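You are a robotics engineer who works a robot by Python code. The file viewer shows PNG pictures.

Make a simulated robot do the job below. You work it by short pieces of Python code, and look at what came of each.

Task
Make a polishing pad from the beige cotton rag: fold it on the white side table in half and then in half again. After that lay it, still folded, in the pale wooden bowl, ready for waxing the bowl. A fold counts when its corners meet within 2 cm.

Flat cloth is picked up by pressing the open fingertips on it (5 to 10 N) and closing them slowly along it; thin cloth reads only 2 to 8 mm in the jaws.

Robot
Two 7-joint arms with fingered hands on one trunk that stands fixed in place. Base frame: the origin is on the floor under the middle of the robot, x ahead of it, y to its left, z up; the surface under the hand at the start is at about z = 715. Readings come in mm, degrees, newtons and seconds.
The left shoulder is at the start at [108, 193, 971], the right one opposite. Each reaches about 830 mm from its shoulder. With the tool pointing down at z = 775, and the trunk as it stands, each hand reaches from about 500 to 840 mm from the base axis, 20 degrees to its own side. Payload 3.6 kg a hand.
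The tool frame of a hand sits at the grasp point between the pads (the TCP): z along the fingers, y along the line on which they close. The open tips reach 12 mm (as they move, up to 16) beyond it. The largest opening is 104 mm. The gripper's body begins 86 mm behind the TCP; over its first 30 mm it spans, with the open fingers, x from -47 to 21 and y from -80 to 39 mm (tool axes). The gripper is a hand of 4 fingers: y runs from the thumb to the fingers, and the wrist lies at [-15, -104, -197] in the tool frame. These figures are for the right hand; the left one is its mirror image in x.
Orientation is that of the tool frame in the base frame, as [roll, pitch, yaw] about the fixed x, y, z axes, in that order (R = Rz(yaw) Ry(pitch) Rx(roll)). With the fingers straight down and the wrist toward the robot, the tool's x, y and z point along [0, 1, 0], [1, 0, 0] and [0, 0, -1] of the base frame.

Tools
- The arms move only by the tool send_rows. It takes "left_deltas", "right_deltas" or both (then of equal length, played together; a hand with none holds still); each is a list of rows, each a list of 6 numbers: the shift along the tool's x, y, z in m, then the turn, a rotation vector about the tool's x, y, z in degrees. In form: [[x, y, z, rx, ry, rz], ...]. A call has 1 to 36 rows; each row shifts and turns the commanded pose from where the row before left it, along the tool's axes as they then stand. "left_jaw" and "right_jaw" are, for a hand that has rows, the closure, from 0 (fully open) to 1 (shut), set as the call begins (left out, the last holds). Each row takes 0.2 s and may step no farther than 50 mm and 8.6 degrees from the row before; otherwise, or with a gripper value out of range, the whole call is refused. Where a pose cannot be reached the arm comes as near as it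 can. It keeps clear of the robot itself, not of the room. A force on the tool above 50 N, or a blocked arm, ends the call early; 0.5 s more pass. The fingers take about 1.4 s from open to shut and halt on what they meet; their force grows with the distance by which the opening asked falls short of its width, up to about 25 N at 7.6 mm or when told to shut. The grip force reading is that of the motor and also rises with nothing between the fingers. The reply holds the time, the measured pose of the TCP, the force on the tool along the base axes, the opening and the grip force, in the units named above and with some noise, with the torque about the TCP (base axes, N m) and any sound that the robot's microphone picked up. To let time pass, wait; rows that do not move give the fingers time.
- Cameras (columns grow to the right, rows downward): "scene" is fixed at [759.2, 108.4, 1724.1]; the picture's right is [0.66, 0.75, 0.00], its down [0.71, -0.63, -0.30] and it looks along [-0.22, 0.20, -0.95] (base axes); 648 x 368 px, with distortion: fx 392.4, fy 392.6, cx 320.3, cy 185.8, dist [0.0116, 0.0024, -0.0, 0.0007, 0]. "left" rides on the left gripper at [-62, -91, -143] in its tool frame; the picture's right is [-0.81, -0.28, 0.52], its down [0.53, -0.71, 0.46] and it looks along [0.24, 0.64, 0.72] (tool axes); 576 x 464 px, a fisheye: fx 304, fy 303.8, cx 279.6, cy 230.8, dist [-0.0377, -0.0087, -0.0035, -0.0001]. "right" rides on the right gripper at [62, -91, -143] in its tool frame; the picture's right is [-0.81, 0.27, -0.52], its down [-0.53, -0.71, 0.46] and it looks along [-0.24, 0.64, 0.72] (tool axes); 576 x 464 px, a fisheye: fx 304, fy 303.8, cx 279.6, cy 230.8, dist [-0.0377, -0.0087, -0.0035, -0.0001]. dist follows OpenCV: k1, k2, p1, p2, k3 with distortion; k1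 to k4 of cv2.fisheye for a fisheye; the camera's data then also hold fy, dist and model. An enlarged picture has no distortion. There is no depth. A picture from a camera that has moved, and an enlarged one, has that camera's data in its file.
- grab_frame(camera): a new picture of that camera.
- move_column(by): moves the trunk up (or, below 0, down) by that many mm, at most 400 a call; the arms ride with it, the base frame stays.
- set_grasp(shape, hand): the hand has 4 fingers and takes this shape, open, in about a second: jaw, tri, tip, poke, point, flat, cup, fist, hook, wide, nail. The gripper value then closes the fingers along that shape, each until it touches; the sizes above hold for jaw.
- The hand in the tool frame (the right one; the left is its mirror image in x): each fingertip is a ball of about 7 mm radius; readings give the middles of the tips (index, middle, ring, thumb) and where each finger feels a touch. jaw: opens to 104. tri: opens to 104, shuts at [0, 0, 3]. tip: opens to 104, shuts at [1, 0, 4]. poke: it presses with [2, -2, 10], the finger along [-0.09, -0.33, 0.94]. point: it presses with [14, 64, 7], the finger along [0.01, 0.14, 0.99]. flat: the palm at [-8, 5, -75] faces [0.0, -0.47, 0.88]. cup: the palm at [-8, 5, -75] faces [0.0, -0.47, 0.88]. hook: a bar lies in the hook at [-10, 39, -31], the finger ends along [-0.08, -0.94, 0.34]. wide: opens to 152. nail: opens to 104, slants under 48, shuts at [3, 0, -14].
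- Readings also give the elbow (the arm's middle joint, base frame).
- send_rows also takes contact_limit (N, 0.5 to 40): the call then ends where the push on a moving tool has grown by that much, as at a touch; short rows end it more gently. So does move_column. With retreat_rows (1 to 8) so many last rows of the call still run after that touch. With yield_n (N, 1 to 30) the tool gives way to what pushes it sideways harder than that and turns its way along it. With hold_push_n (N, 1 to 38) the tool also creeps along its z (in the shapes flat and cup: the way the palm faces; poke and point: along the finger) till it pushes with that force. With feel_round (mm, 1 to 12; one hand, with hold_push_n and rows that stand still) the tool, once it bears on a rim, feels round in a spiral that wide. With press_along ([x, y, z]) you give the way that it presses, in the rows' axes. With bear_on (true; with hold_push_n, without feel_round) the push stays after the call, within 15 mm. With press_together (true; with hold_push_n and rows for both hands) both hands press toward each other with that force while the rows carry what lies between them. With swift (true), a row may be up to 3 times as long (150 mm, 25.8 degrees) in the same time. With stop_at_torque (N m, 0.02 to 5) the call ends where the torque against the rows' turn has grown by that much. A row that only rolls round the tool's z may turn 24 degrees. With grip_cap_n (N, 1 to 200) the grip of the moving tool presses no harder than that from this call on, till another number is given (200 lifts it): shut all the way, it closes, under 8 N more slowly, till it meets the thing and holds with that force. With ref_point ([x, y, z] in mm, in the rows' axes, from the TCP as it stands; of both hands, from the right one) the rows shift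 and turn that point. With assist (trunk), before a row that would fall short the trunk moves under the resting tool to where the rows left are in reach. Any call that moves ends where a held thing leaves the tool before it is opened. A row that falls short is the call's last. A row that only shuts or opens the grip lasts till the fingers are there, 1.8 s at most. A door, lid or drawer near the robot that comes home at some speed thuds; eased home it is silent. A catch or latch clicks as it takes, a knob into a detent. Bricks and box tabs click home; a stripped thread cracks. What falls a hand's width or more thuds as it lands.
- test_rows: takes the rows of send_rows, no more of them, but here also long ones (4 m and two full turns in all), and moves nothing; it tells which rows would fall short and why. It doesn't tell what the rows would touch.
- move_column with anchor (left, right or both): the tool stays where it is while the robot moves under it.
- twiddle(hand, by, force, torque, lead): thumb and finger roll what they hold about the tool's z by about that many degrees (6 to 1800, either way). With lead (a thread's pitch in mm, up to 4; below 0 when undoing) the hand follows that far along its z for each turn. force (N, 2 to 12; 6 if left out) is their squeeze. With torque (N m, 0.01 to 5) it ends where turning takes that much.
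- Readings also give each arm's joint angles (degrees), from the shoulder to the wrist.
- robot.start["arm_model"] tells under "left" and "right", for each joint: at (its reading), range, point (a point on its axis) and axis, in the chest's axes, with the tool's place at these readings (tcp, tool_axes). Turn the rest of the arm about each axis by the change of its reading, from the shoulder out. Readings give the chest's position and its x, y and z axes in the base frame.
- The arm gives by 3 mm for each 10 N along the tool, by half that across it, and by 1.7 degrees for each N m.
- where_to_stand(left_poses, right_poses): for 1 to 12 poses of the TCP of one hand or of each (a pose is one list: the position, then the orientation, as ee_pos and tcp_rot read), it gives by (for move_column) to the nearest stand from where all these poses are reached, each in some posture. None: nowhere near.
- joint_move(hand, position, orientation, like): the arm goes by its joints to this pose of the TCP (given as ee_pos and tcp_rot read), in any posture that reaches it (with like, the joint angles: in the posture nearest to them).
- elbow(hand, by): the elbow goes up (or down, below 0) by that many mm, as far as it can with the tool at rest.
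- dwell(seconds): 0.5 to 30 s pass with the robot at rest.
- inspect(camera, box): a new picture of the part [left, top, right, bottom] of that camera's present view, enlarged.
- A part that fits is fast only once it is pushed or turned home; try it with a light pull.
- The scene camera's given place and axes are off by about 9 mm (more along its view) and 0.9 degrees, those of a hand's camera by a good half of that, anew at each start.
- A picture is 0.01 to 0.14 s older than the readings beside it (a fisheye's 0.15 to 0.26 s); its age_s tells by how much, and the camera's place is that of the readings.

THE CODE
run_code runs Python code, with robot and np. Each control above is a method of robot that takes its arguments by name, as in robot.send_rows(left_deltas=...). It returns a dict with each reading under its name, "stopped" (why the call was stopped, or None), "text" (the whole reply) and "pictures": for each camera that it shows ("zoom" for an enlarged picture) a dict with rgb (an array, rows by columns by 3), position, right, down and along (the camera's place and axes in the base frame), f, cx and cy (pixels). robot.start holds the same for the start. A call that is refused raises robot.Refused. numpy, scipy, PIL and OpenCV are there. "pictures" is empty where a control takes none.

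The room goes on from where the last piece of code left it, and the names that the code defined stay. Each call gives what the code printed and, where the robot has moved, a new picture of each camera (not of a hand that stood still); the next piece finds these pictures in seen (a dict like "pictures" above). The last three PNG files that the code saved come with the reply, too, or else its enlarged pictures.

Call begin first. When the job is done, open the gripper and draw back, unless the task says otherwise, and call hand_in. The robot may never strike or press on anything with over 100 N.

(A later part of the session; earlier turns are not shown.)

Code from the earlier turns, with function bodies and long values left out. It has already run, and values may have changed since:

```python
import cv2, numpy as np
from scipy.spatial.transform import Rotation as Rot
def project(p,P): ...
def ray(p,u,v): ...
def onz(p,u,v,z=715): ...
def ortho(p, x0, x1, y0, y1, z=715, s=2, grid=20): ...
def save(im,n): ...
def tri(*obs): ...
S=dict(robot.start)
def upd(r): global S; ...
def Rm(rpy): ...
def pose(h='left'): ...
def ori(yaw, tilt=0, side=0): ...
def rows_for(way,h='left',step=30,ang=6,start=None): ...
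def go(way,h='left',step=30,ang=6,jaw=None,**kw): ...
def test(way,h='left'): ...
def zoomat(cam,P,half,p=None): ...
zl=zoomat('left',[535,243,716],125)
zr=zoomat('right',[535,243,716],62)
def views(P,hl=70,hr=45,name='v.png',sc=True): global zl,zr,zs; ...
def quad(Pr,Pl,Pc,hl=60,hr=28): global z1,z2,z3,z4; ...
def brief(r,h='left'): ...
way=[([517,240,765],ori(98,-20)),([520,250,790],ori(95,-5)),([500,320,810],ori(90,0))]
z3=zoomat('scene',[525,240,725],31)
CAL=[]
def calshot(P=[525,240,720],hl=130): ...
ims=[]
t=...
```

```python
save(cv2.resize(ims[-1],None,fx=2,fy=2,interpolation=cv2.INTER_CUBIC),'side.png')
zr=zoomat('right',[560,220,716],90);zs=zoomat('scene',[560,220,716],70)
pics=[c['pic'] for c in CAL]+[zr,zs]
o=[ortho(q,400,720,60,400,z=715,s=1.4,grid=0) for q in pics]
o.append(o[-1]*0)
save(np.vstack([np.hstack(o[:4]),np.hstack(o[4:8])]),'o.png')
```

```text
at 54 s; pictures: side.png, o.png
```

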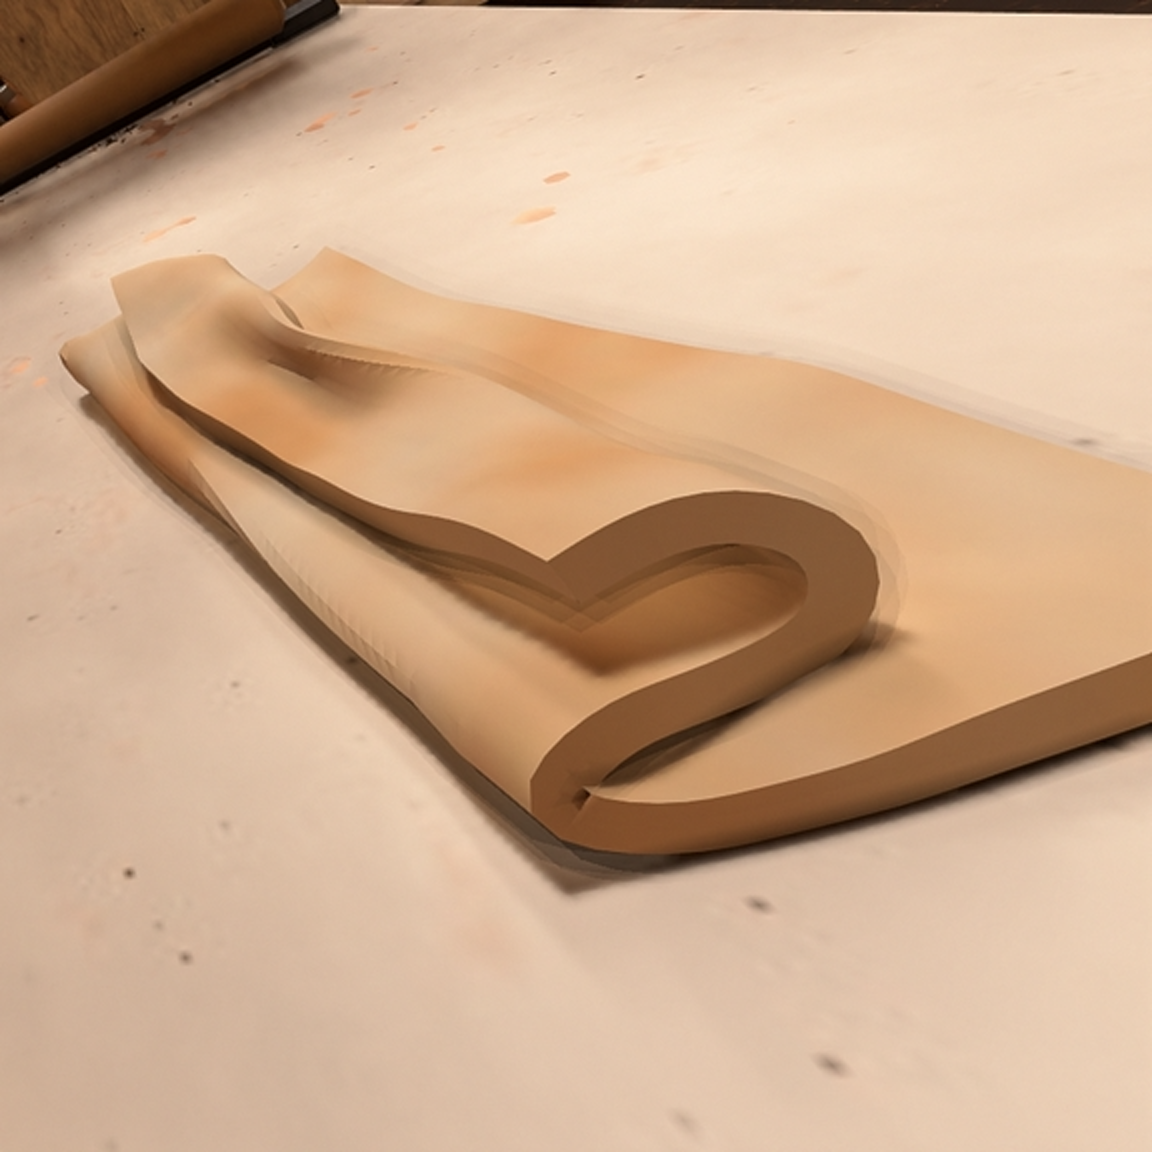

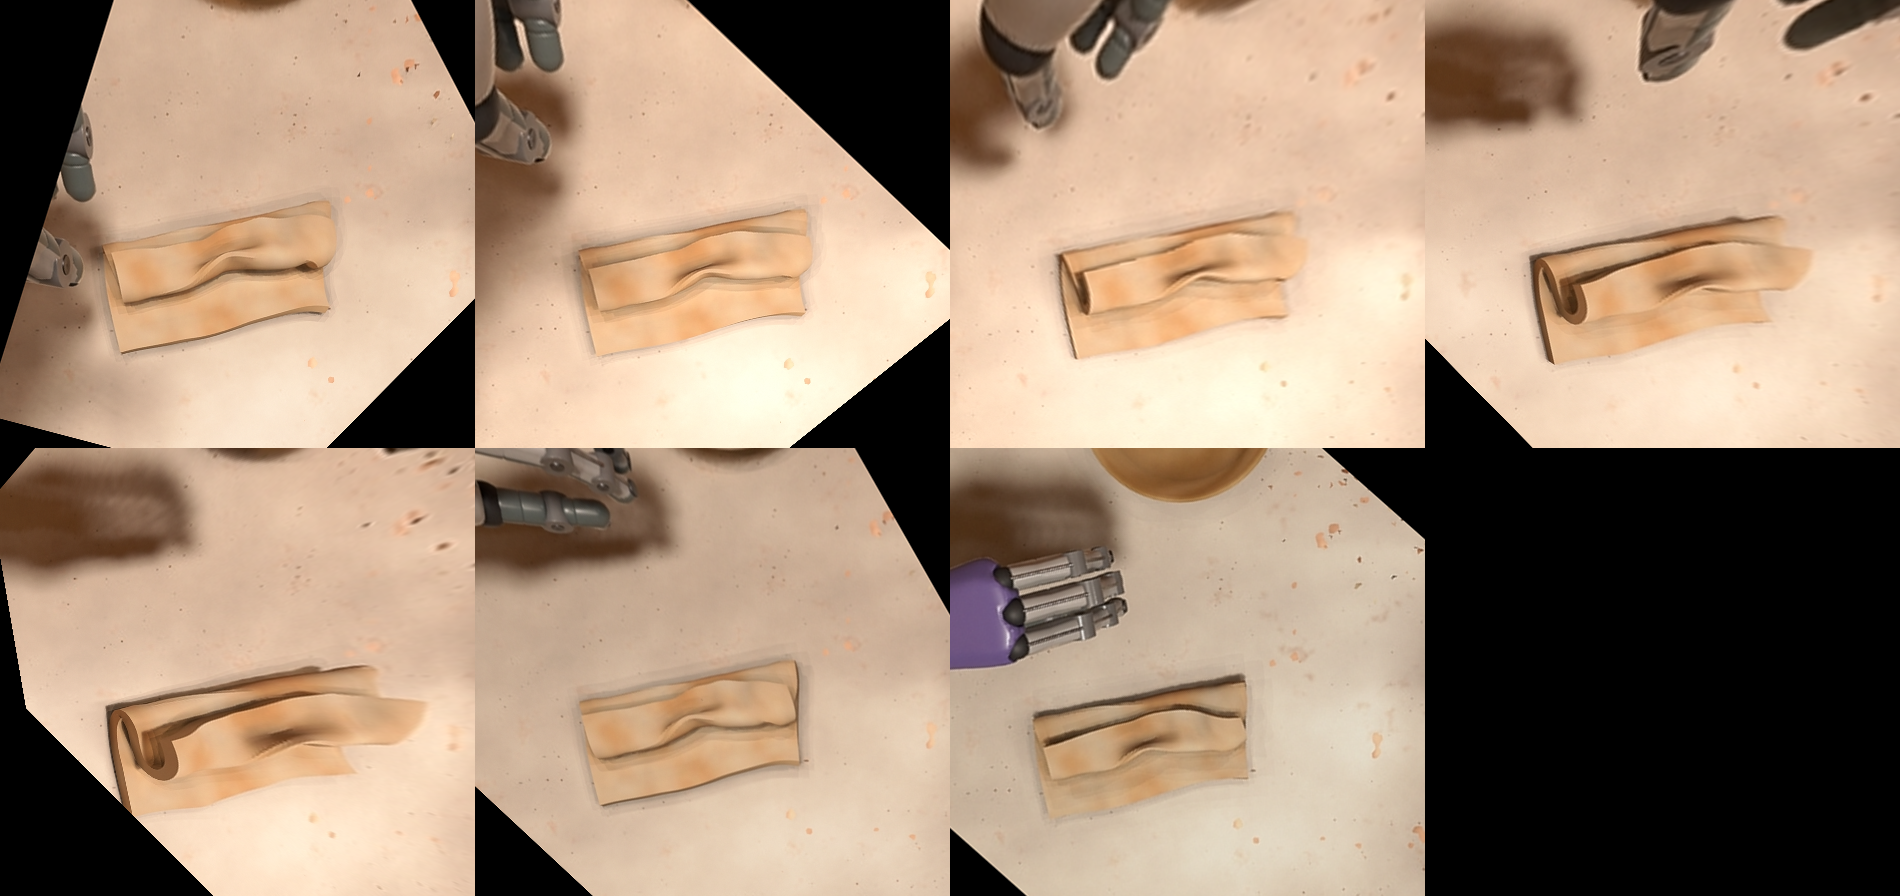

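```python
from scipy import ndimage as ndi, optimize, spatial
def specks(q):
    s=3;im=ortho(q,400,720,60,400,z=715,s=s,grid=0).astype(np.float32)
    g=im[...,2];val=ndi.minimum_filter(im.sum(2),15)>200
    rb=ndi.gaussian_filter((im[...,0]-im[...,2])/(im[...,0]+1),4)
    d=(ndi.gaussian_filter(g,6)-ndi.gaussian_filter(g,1.5))/(ndi.gaussian_filter(g,6)+1)
    m=(d==ndi.maximum_filter(d,13))&(d>0.025)&val
    rr,cc=np.nonzero(m);X=720-rr/s;Y=400-cc/s
    keep=~((X>450)&(X<585)&(Y>125)&(Y<335))
    return np.c_[X,Y][keep],d[rr,cc][keep]
SP=[specks(q) for q in pics];print([len(s[0]) for s in SP])
ref=SP[0][0];M=[]
for i,(sp,_) in enumerate(SP):
    D=(sp[:,None]-ref[None]).reshape(-1,2);D=D[np.linalg.norm(D,axis=1)<30]
    T=spatial.cKDTree(D);c=np.array([len(x) for x in T.query_ball_point(D,2.0)]);off=D[c.argmax()]
    A=np.array([[1,0],[0,1],off]);H=np.c_[ref,np.ones(len(ref))]
    for th in [3,2,1.5,1.2]:
        d,j=spatial.cKDTree(sp).query(H@A);ok=d<th
        A=np.linalg.lstsq(H[ok],sp[j[ok]],rcond=None)[0]
    print(i,off.round(1),ok.sum(),d[ok].mean().round(2));M.append({int(k):project(pics[i],[*sp[j[k]],715]) for k in np.nonzero(ok)[0]})
def corr(q,c):
    # c: shift (mm) and turn (deg) in the camera's own axes
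    B=np.c_[q['right'],q['down'],q['along']];B2=B@Rot.from_rotvec(c[3:],degrees=True).as_matrix()
    o=dict(q);o['position']=q['position']+B@c[:3];o['right'],o['down'],o['along']=B2.T;return o
def onzs(q,uv,z):
    a=(uv[:,0]-q['cx'])/q['f'];b=(uv[:,1]-q['cy'])/q['f'];d=a[:,None]*q['right']+b[:,None]*q['down']+q['along']
    return (q['position']+d*((z-q['position'][2])/d[:,2])[:,None])[:,:2]
def res(x):
    cs=[x[:6]]*5+[x[6:12],x[12:18]];acc=np.zeros((len(ref),2));n=np.zeros(len(ref));G=[]
    for q,c,m in zip(pics,cs,M):
        k=np.array(list(m));g=onzs(corr(q,c),np.array(list(m.values())),x[18]);G.append((k,g));acc[k]+=g;n[k]+=1
    mu=acc/np.maximum(n,1)[:,None]
    return np.concatenate([(g-mu[k]).ravel()/1.5 for k,g in G]+[x[:18]/np.array(([3]*3+[.4]*3)*2+[7]*3+[.7]*3),[(x[18]-715)/1.5]])
sol=optimize.least_squares(res,np.r_[np.zeros(18),715],loss='soft_l1');print(sol.x.round(2),(res(sol.x)[:-19]*1.5).std())
CC={'left':sol.x[:6],'right':sol.x[6:12],'scene':sol.x[12:18]}
```

```text
[198, 193, 194, 178, 179, 210, 331]
0 [0. 0.] 198 0.0
1 [ 0.  -0.7] 93 0.25
2 [-1.7 -2.3] 60 0.5
3 [-3.3 -1. ] 64 0.52
4 [-2. -2.] 60 0.46
5 [-3.3 -3. ] 102 0.47
6 [-11.  18.] 101 0.42
[-7.7000e-01  5.1700e+00  7.9000e-01  5.4000e-01  1.4000e-01 -3.0000e-02
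 -4.0000e-02 -1.6800e+00 -1.7300e+00 -1.6000e-01 -2.0000e-01  4.6000e-01
 -1.9400e+00  3.3900e+00 -1.9400e+01 -6.4000e-01 -1.3000e-01  4.5000e-01
  7.1479e+02] 0.3360700051915828
at 54 s; pictures: none, as the robot has not moved
```

```python
def zoomat(cam,P,half,p=None):
    p=corr(robot.grab_frame(camera=cam)['pictures'][cam],CC[cam])
    u,v=project(p,P);H,W=p['rgb'].shape[:2]
    hw=half*(648/368 if cam=='scene' else 1)
    box=[int(max(0,u-hw)),int(max(0,v-half)),int(min(W,u+hw)),int(min(H,v+half))]
    return corr(robot.inspect(camera=cam,box=box)['pictures']['zoom'],CC[cam])
zl=zoomat('left',[525,250,725],80);zr=zoomat('right',[525,240,725],48);zs=zoomat('scene',[525,240,725],36)
def up(q,k):
    o=dict(q);o['rgb']=cv2.resize(q['rgb'],None,fx=k,fy=k,interpolation=cv2.INTER_CUBIC);o['f']=q['f']*k;o['cx']=(q['cx']+.5)*k-.5;o['cy']=(q['cy']+.5)*k-.5;return o
pc=[corr(c['pic'],CC['left']) for c in CAL]
o=[ortho(q,450,590,150,340,z=738,s=4,grid=10) for q in (pc[1],pc[3],zr,zs)]
save(np.vstack([np.hstack(o[:2]),np.hstack(o[2:])]),'o.png')
save(up(zl,2)['rgb'],'side.png')
```

```text
at 54 s; pictures: o.png, side.png
```

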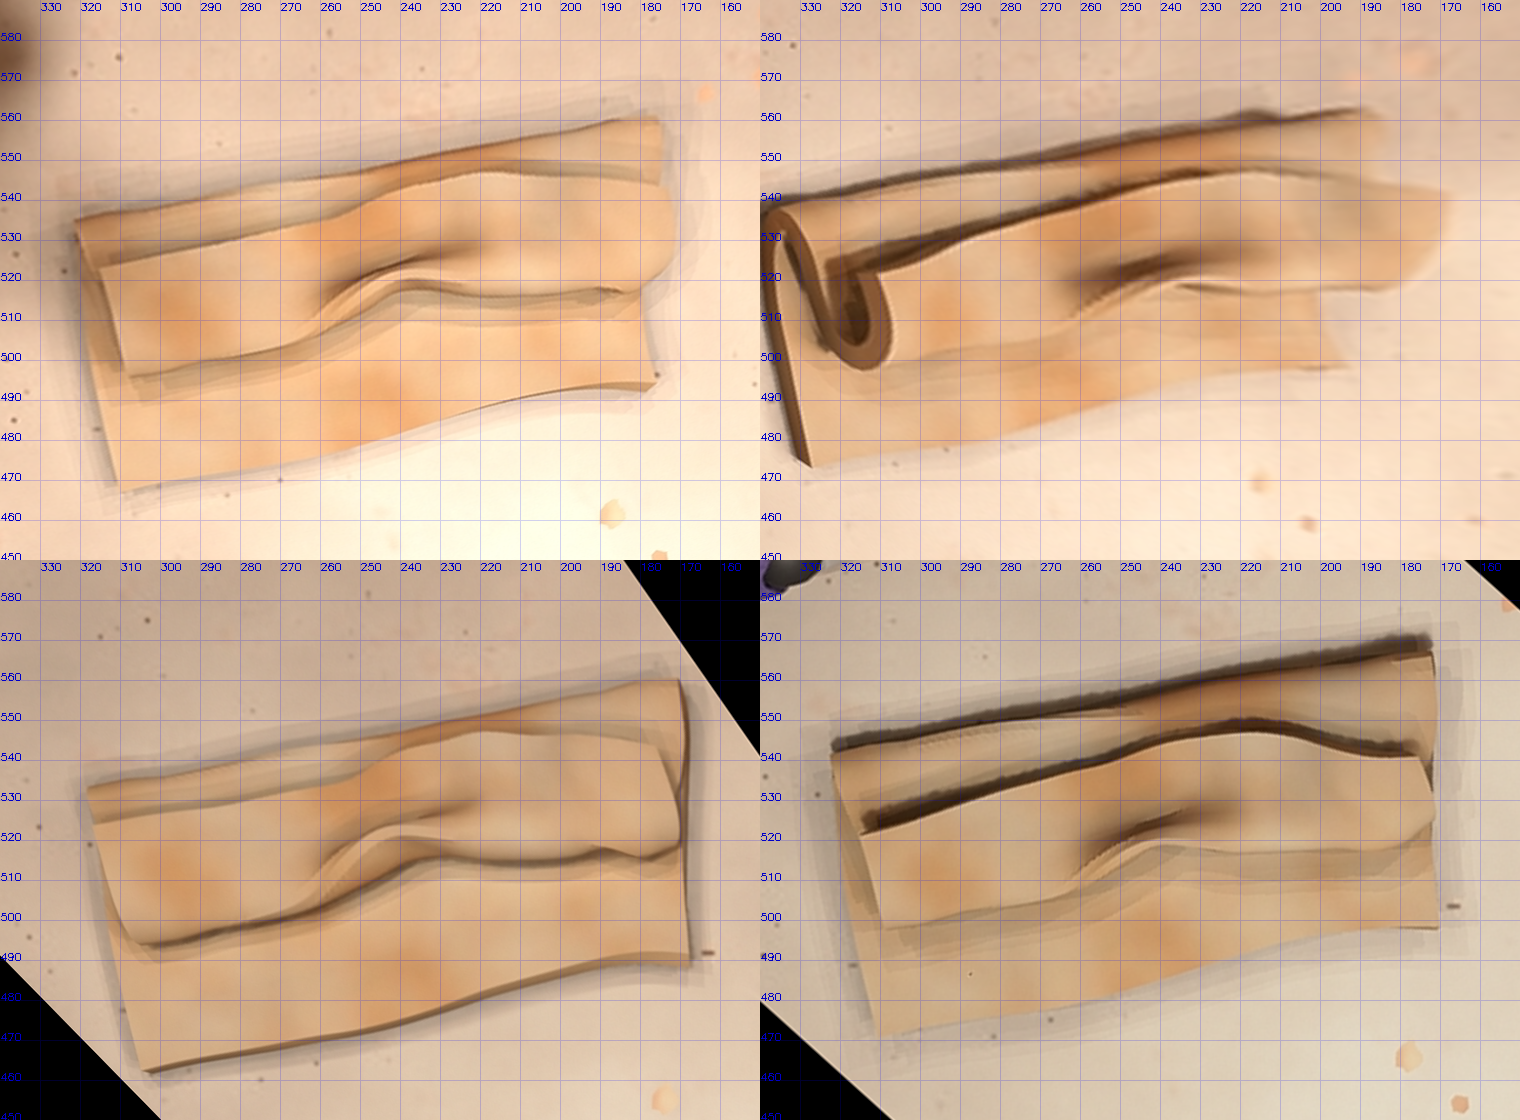

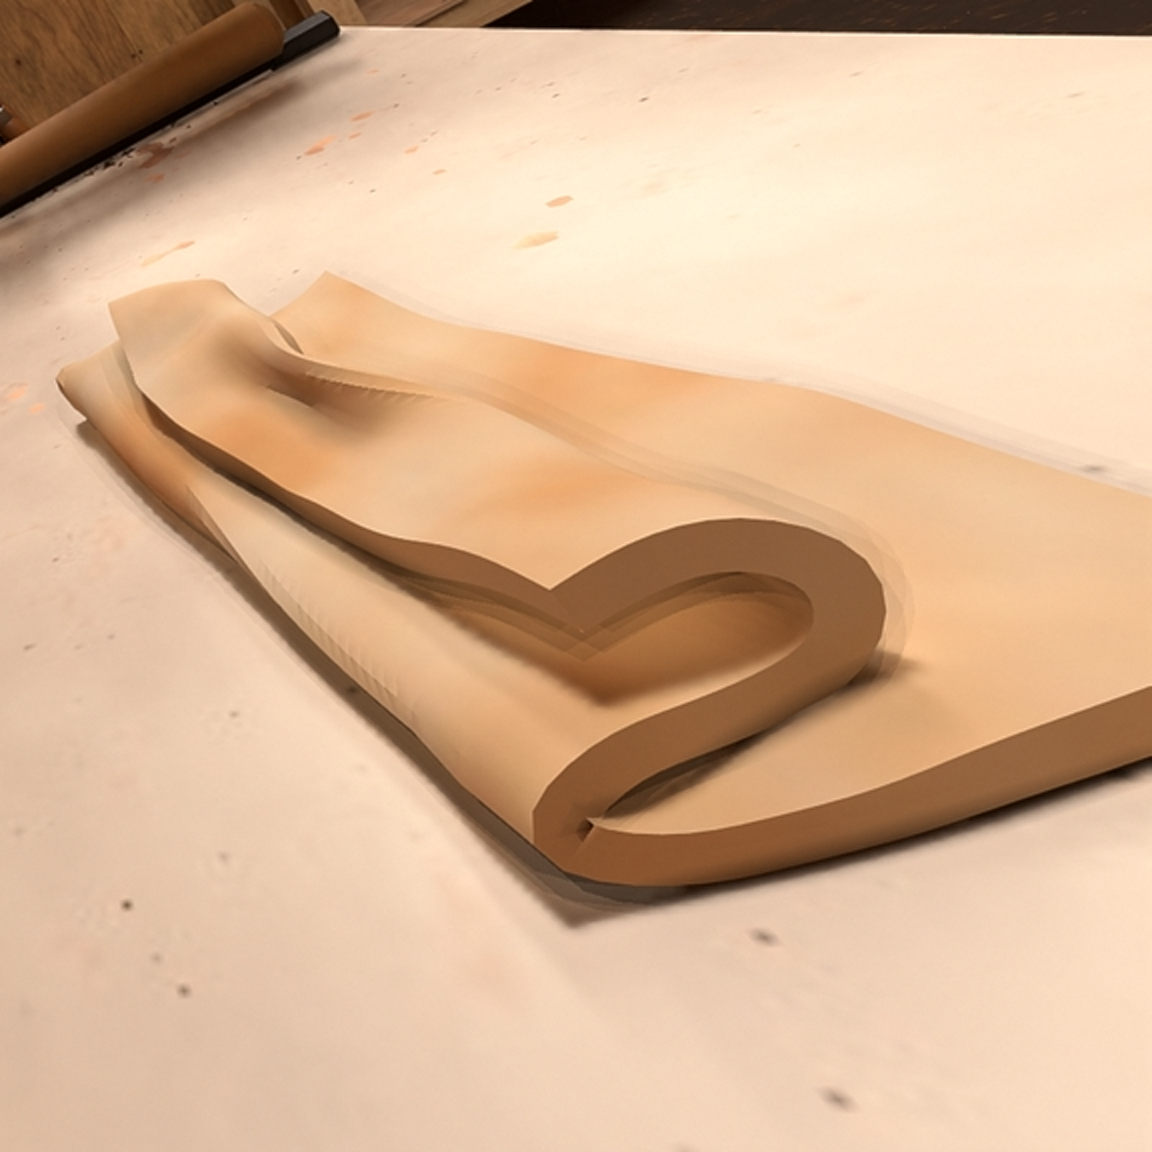

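```python
def at(P,o,F): return (np.array(P,float)-o.apply(F),o)
o=ori(102,25);F=[3,28,4]
way=[([610,270,810],ori(50,-15)),at([575,246,800],ori(102,10),F),at([566,244,760],o,F)]
t=test(way+[at([560,243,734],o,F),at([480,228,740],o,F)]);print(t)
if 'every row' in t:
    go(way,step=20,jaw=0.6)
    r=go([at([561,243,734],o,F)],step=4,contact_limit=2)
    def tips(h='left'):
        p,R=pose(h);return (p+R.apply(S[h+'_fingertips'])).round(1)
    print(tips())
    views([540,238,730],90,45,'v1.png')
```

```text
every row is in reach
left fingertips at the last pose, as now bent (base frame): [[472.0, 217.0, 743.0], [469.0, 233.0, 743.0], [467.0, 250.0, 746.0], [439.0, 216.0, 759.0]]
t 58.6 None pos [544.4, 235.5, 773.7] rot [-154.8, 0.5, 102.3] F [0.7, -0.7, -0.1] w 40.1 g 0.0 []
t 60.3 None pos [536.1, 235.4, 749.4] rot [-155.1, 0.1, 101.7] F [0.7, -0.7, -0.1] w 40.1 g 0.1 []
[[561.2 234.5 733.8]
 [557.1 251.4 734. ]
 [554.5 267.4 738. ]
 [509.9 229.4 759.4]]
at 60 s; pictures: scene, left, v1.png
```

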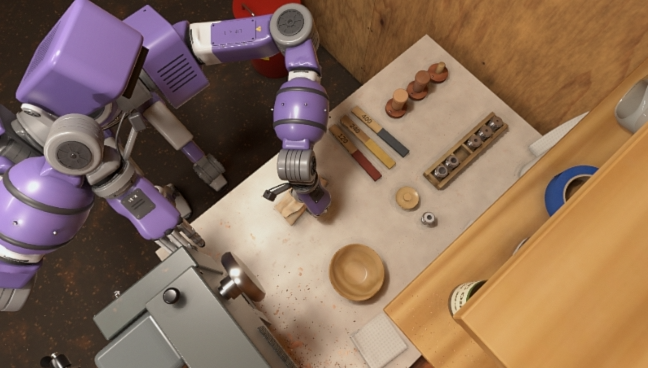

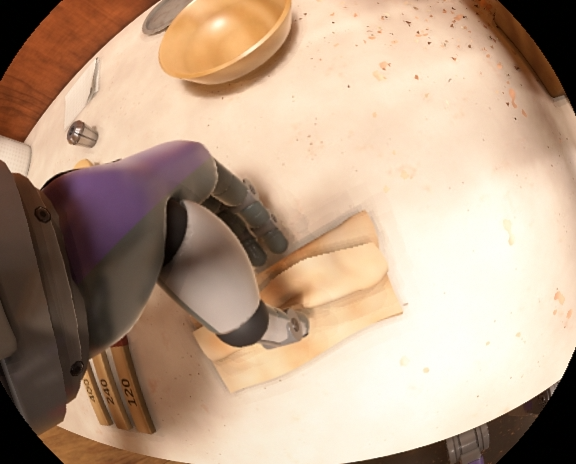

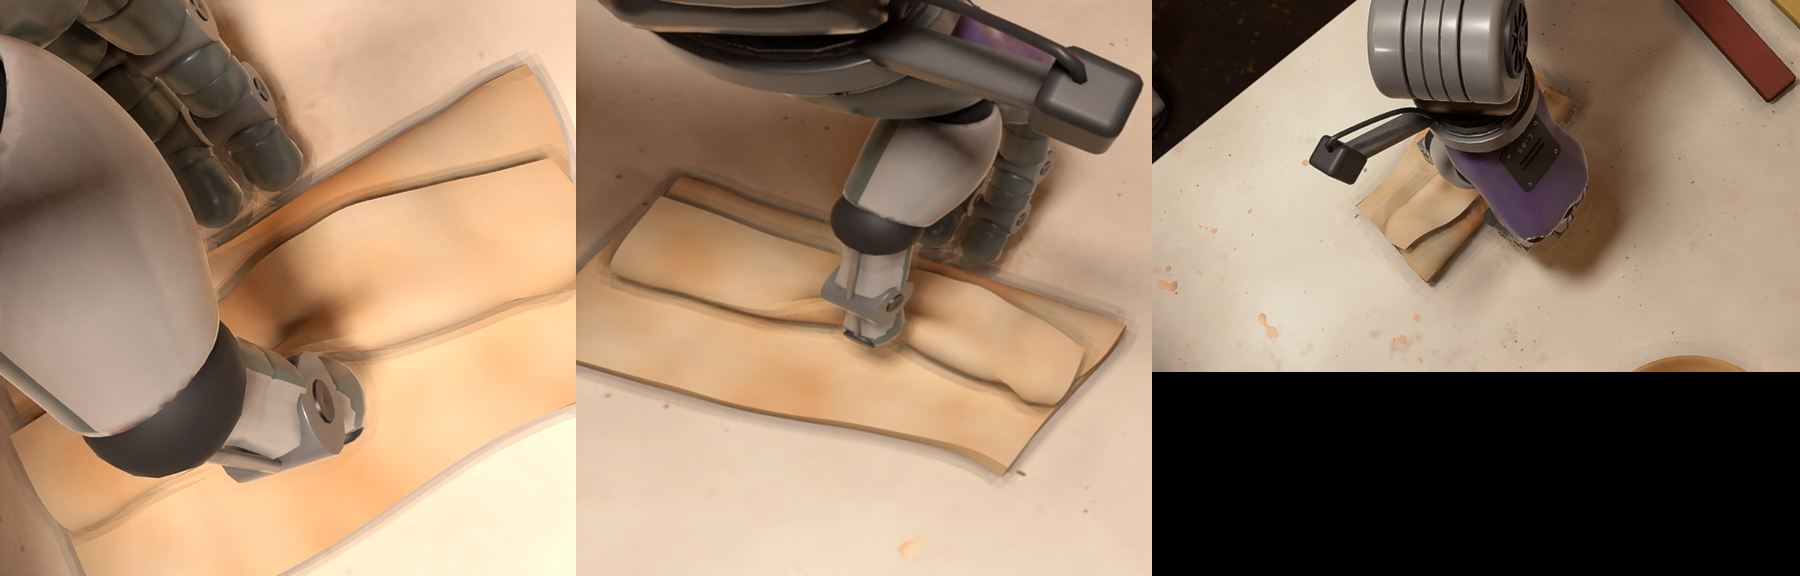

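```python
def two(P,hl=110,hr=48):
    global zl,zr
    zl=zoomat('left',P,hl);zr=zoomat('right',P,hr)
    return np.hstack([cv2.resize(zl['rgb'],(576,576)),cv2.resize(zr['rgb'],(576,576))])
I=[]
for P in [[548,241,734],[538,239,735]]:
    go([at(P,o,F)],step=2.5);print(tips()[:2]);I.append(two([530,238,730]))
save(np.vstack(I),'v.png')
```

```text
t 61.7 None pos [526.1, 233.7, 750.2] rot [-155.0, -0.2, 102.1] F [-1.1, 0.0, 0.4] w 40.1 g 0.0 []
[[551.1 233.1 734.5]
 [547.  249.9 734.8]]
t 62.9 None pos [514.5, 231.1, 750.7] rot [-155.0, -0.2, 102.1] F [-0.6, -0.1, -0.7] w 40.1 g 0.0 []
[[539.5 230.5 735. ]
 [535.4 247.3 735.3]]
at 63 s; pictures: scene, left, v.png
```

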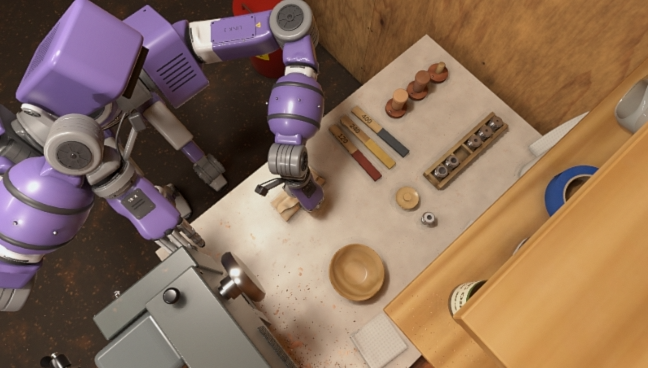

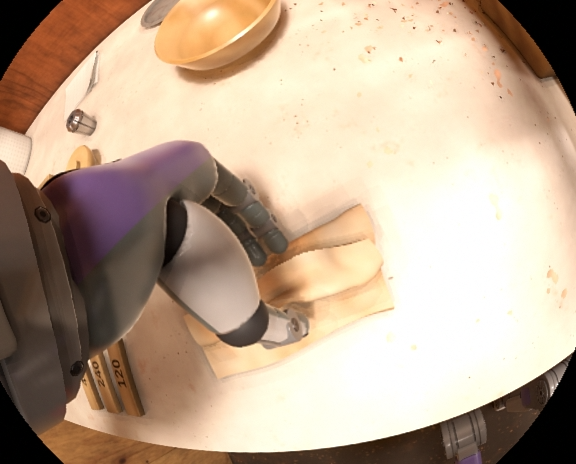

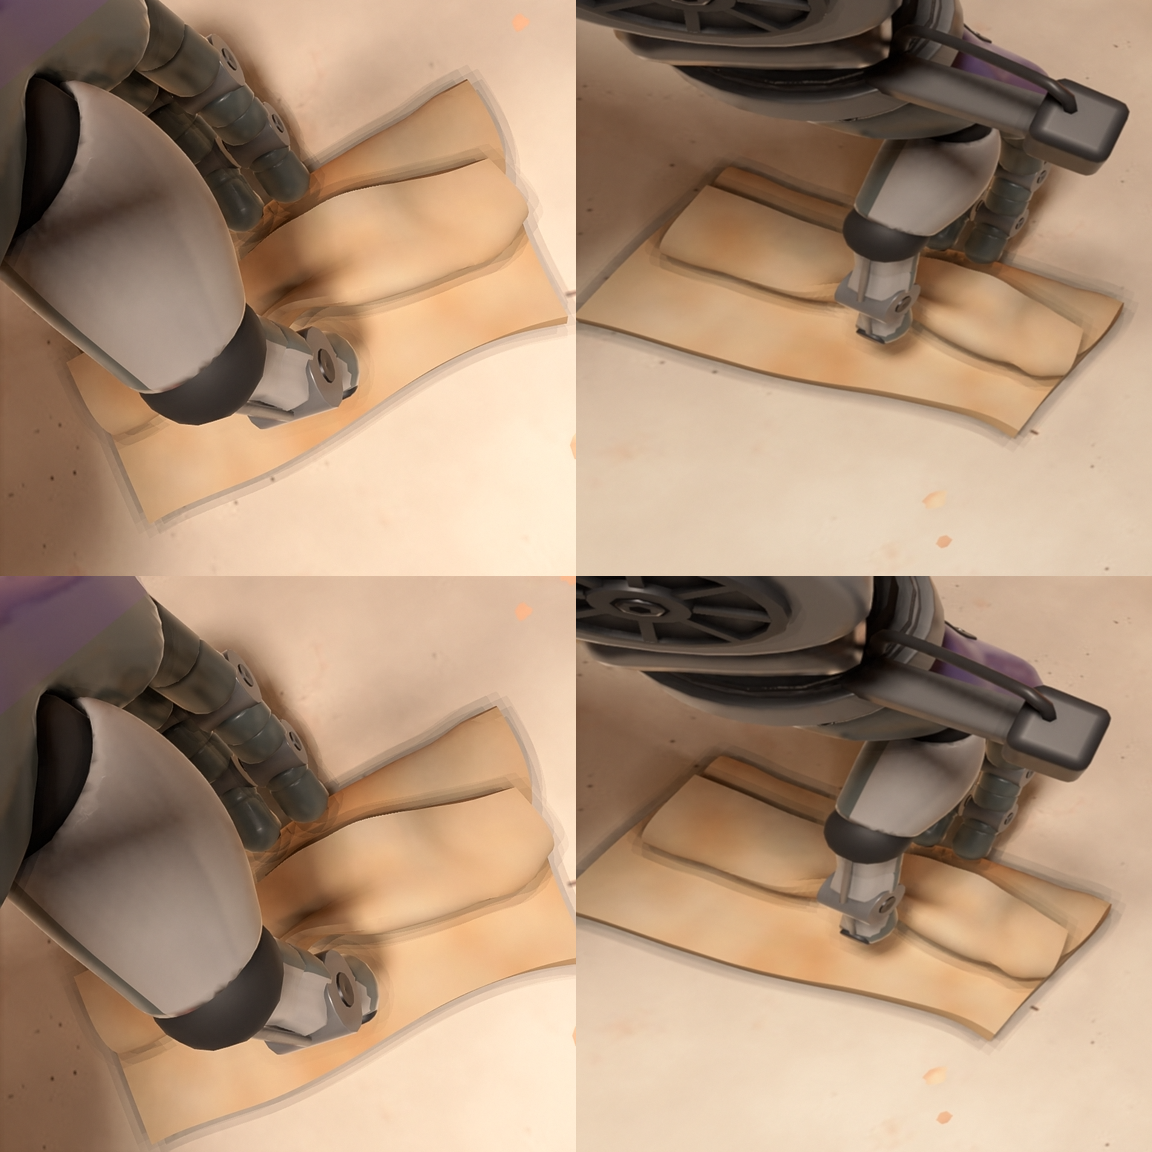

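```python
I=[]
for P in [[[539,239,740],[530,237,740]],[[522,235,743]]]:
    go([at(q,o,F) for q in P],step=2.5);print(tips()[:2]);I.append(two([520,236,730]))
save(np.vstack(I),'v.png')
```

```text
t 64.6 None pos [509.3, 229.4, 755.0] rot [-155.0, -0.2, 102.1] F [-0.5, 0.5, -0.5] w 40.1 g 0.1 []
[[534.3 228.8 739.3]
 [530.2 245.6 739.6]]
t 66.0 None pos [498.1, 226.1, 758.2] rot [-155.0, 0.6, 101.5] F [-0.1, -0.2, -0.2] w 40.1 g 0.0 []
[[523.2 225.  742.6]
 [519.2 241.9 742.7]]
at 66 s; pictures: scene, left, v.png
```

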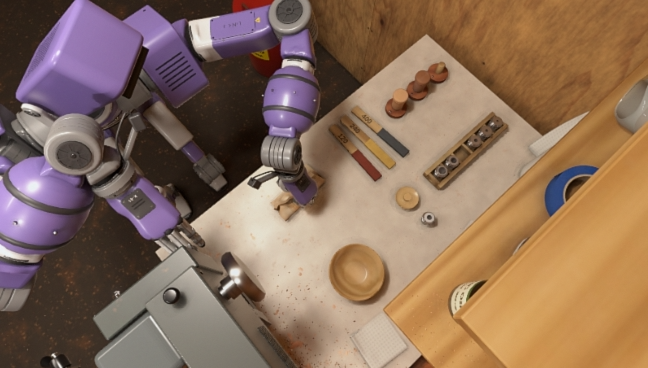

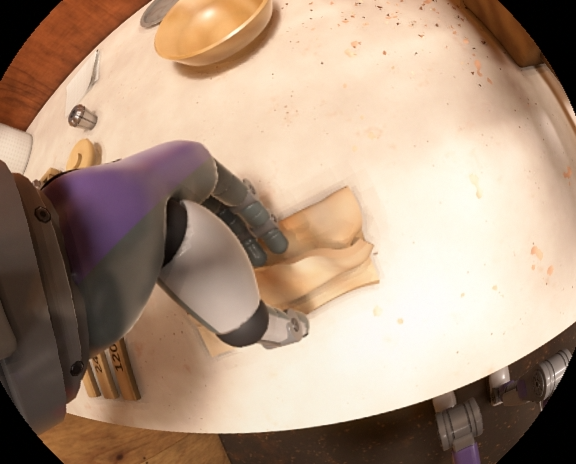

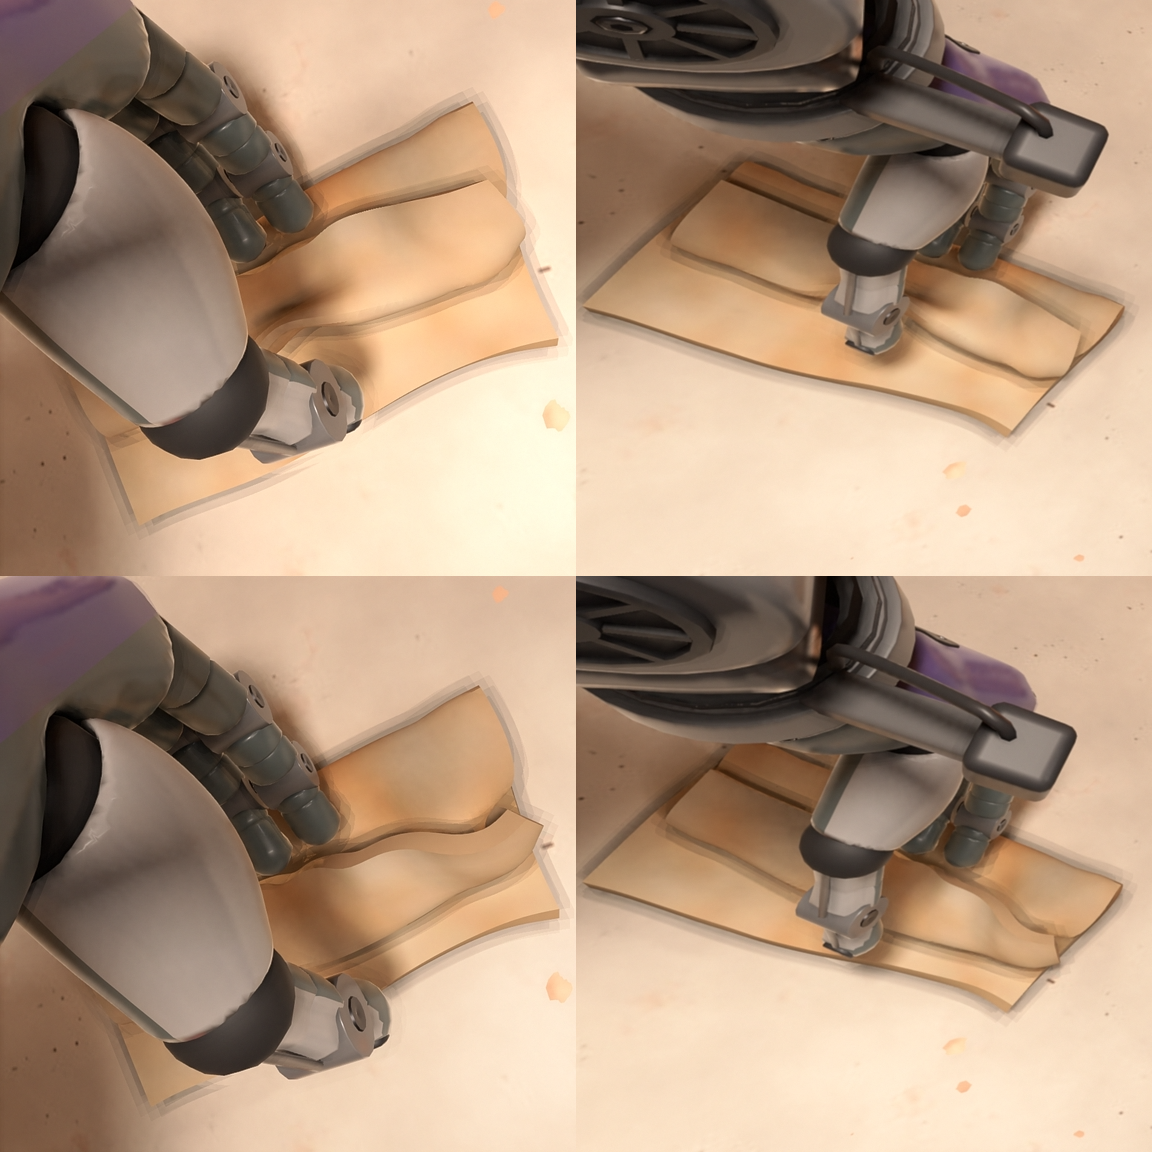

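```python
I=[]
for P in [[[511,234,745]],[[500,232,745]]]:
    go([at(q,o,F) for q in P],step=2.5);print(tips()[:2]);I.append(two([510,236,730]))
save(np.vstack(I),'v.png')
```

```text
t 67.2 None pos [488.8, 225.3, 759.5] rot [-155.1, -0.1, 102.0] F [0.3, -0.8, -0.4] w 40.1 g 0.1 []
[[513.9 224.6 743.9]
 [509.7 241.4 744.2]]
t 68.6 None pos [479.0, 225.4, 762.6] rot [-155.1, -0.1, 102.0] F [-0.1, -0.1, 0.4] w 40.1 g 0.0 []
[[504.1 224.7 747. ]
 [499.9 241.5 747.3]]
at 69 s; pictures: scene, left, v.png
```

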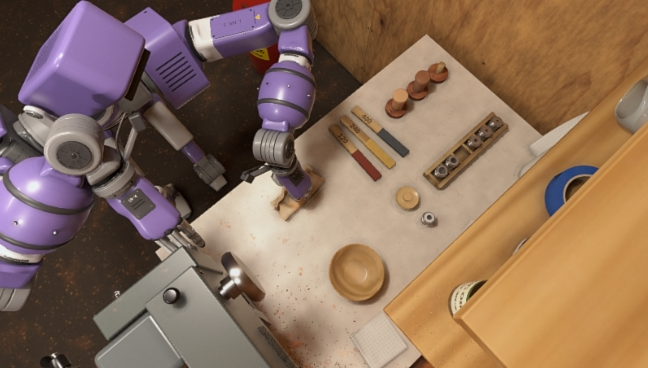

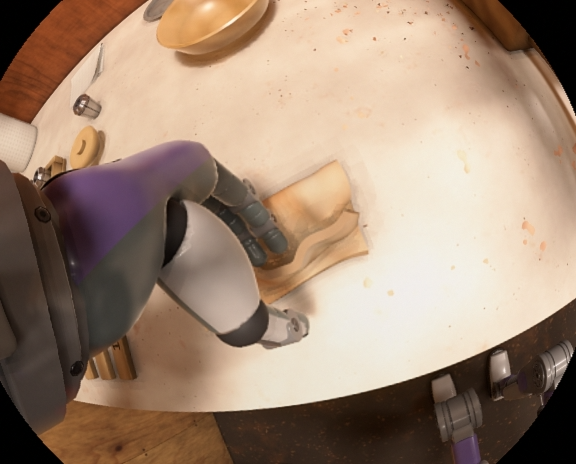

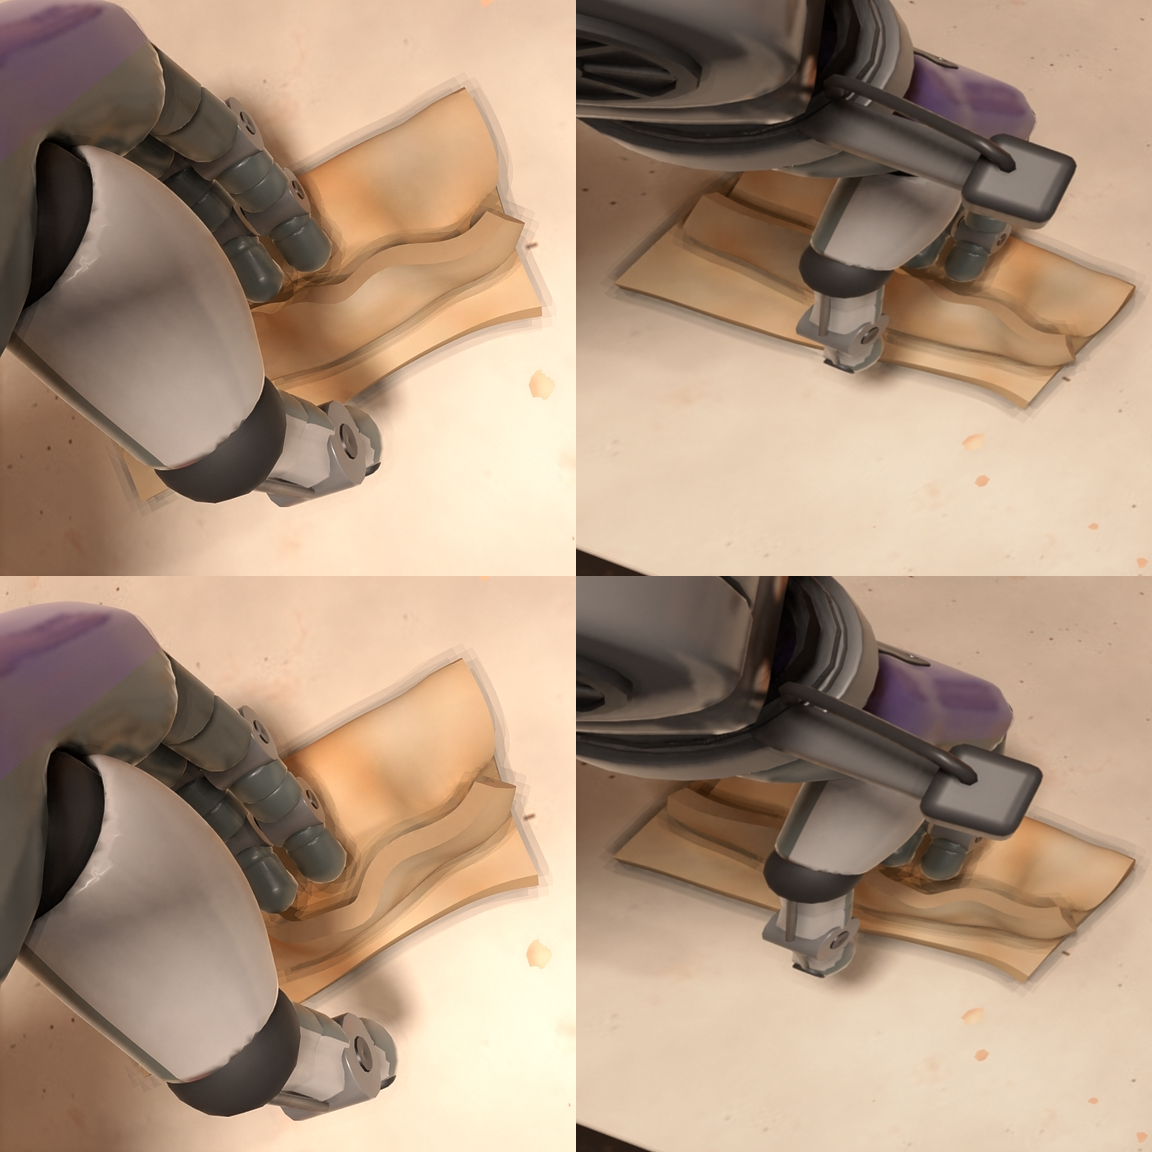

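```python
I=[]
for P in [[[490,231,745]],[[478,229,742]]]:
    go([at(q,o,F) for q in P],step=2.5);print(tips()[:2]);I.append(two([500,236,730]))
save(np.vstack(I),'v.png')
```

```text
t 69.8 None pos [466.0, 222.2, 759.9] rot [-154.7, 0.1, 102.1] F [-0.6, -0.3, 0.4] w 40.1 g 0.1 []
[[491.  221.5 744.1]
 [486.8 238.3 744.3]]
t 71.1 None pos [455.1, 222.3, 755.6] rot [-155.2, -0.1, 102.1] F [-0.2, -0.1, 0.2] w 40.1 g 0.2 []
[[480.2 221.7 740. ]
 [476.  238.5 740.3]]
at 71 s; pictures: scene, left, v.png
```

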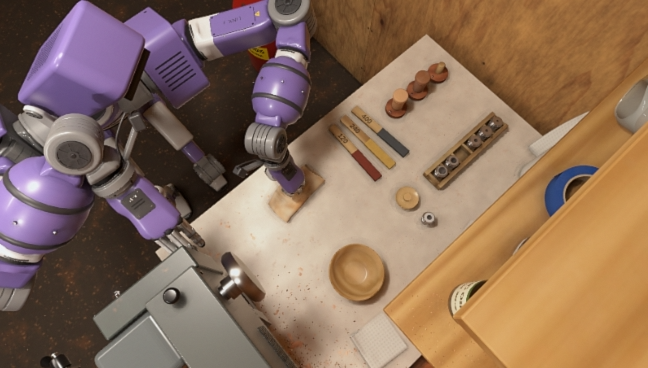

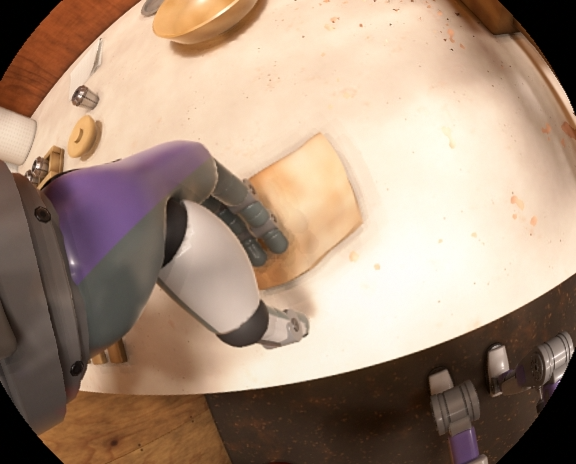

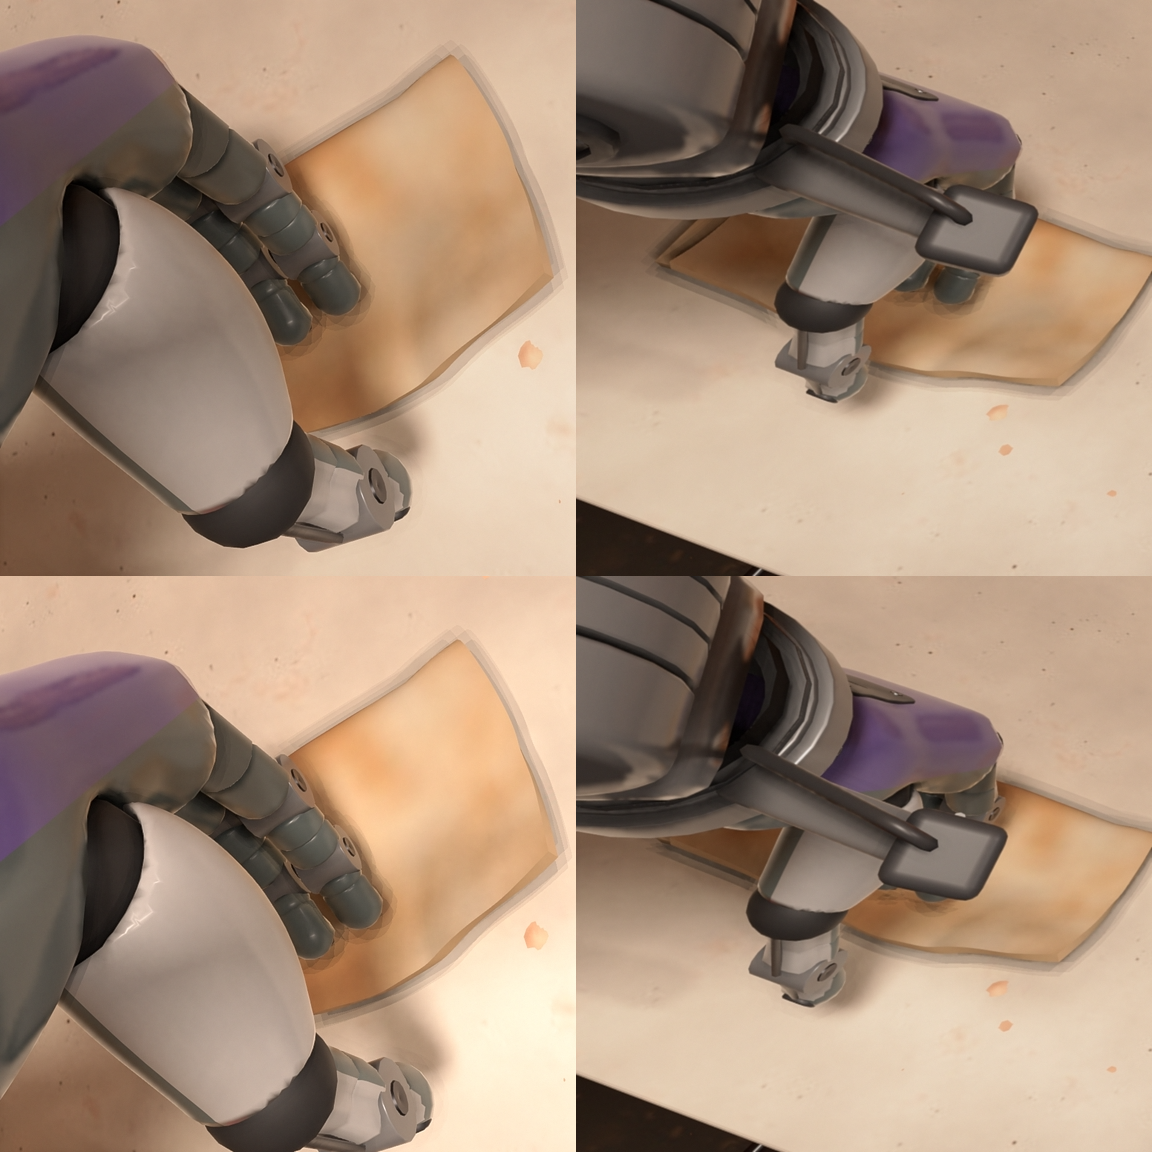

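```python
p,R=pose()
way=[(p+[0,0,30],None),([510,320,810],ori(90))]
print(test(way));go(way,step=15)
upd(robot.dwell(seconds=1.5))
views([500,235,725],100,52,'v1.png')
save(np.hstack([ortho(q,420,590,140,340,z=725,s=3.2,grid=10) for q in (zl,zr,zs)]),'o.png')
zl1=zl
way=[([600,310,805],ori(45)),([590,270,795],ori(15,-45))]
t=test(way);print(t)
if 'every row' in t:
    go(way,step=20);upd(robot.dwell(seconds=0.5))
    zl2=zoomat('left',[495,270,722],85);save(up(zl2,1.6)['rgb'],'side.png')
```

```text
every row is in reach
left fingertips at the last pose, as now bent (base frame): [[538.0, 313.0, 807.0], [538.0, 330.0, 807.0], [538.0, 348.0, 811.0], [481.0, 319.0, 808.0]]
t 73.6 None pos [509.7, 319.5, 810.3] rot [-180.0, 0.0, 89.9] F [0.4, 0.8, -0.3] w 40.1 g 0.1 []
left hand would fall short: row 4 (row 4: joint 1, 5 at its end (1 is at the shoulder); short by 7.0 mm and 7.0 degrees; another posture of the arm reaches the last pose; with assist the robot looks for a place from which the rows are in reach)
left fingertips at the last pose, as now bent (base frame): [[591.0, 247.0, 812.0], [607.0, 251.0, 812.0], [623.0, 259.0, 815.0], [586.0, 288.0, 773.0]]
at 75 s; pictures: scene, left, v1.png, o.png
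```

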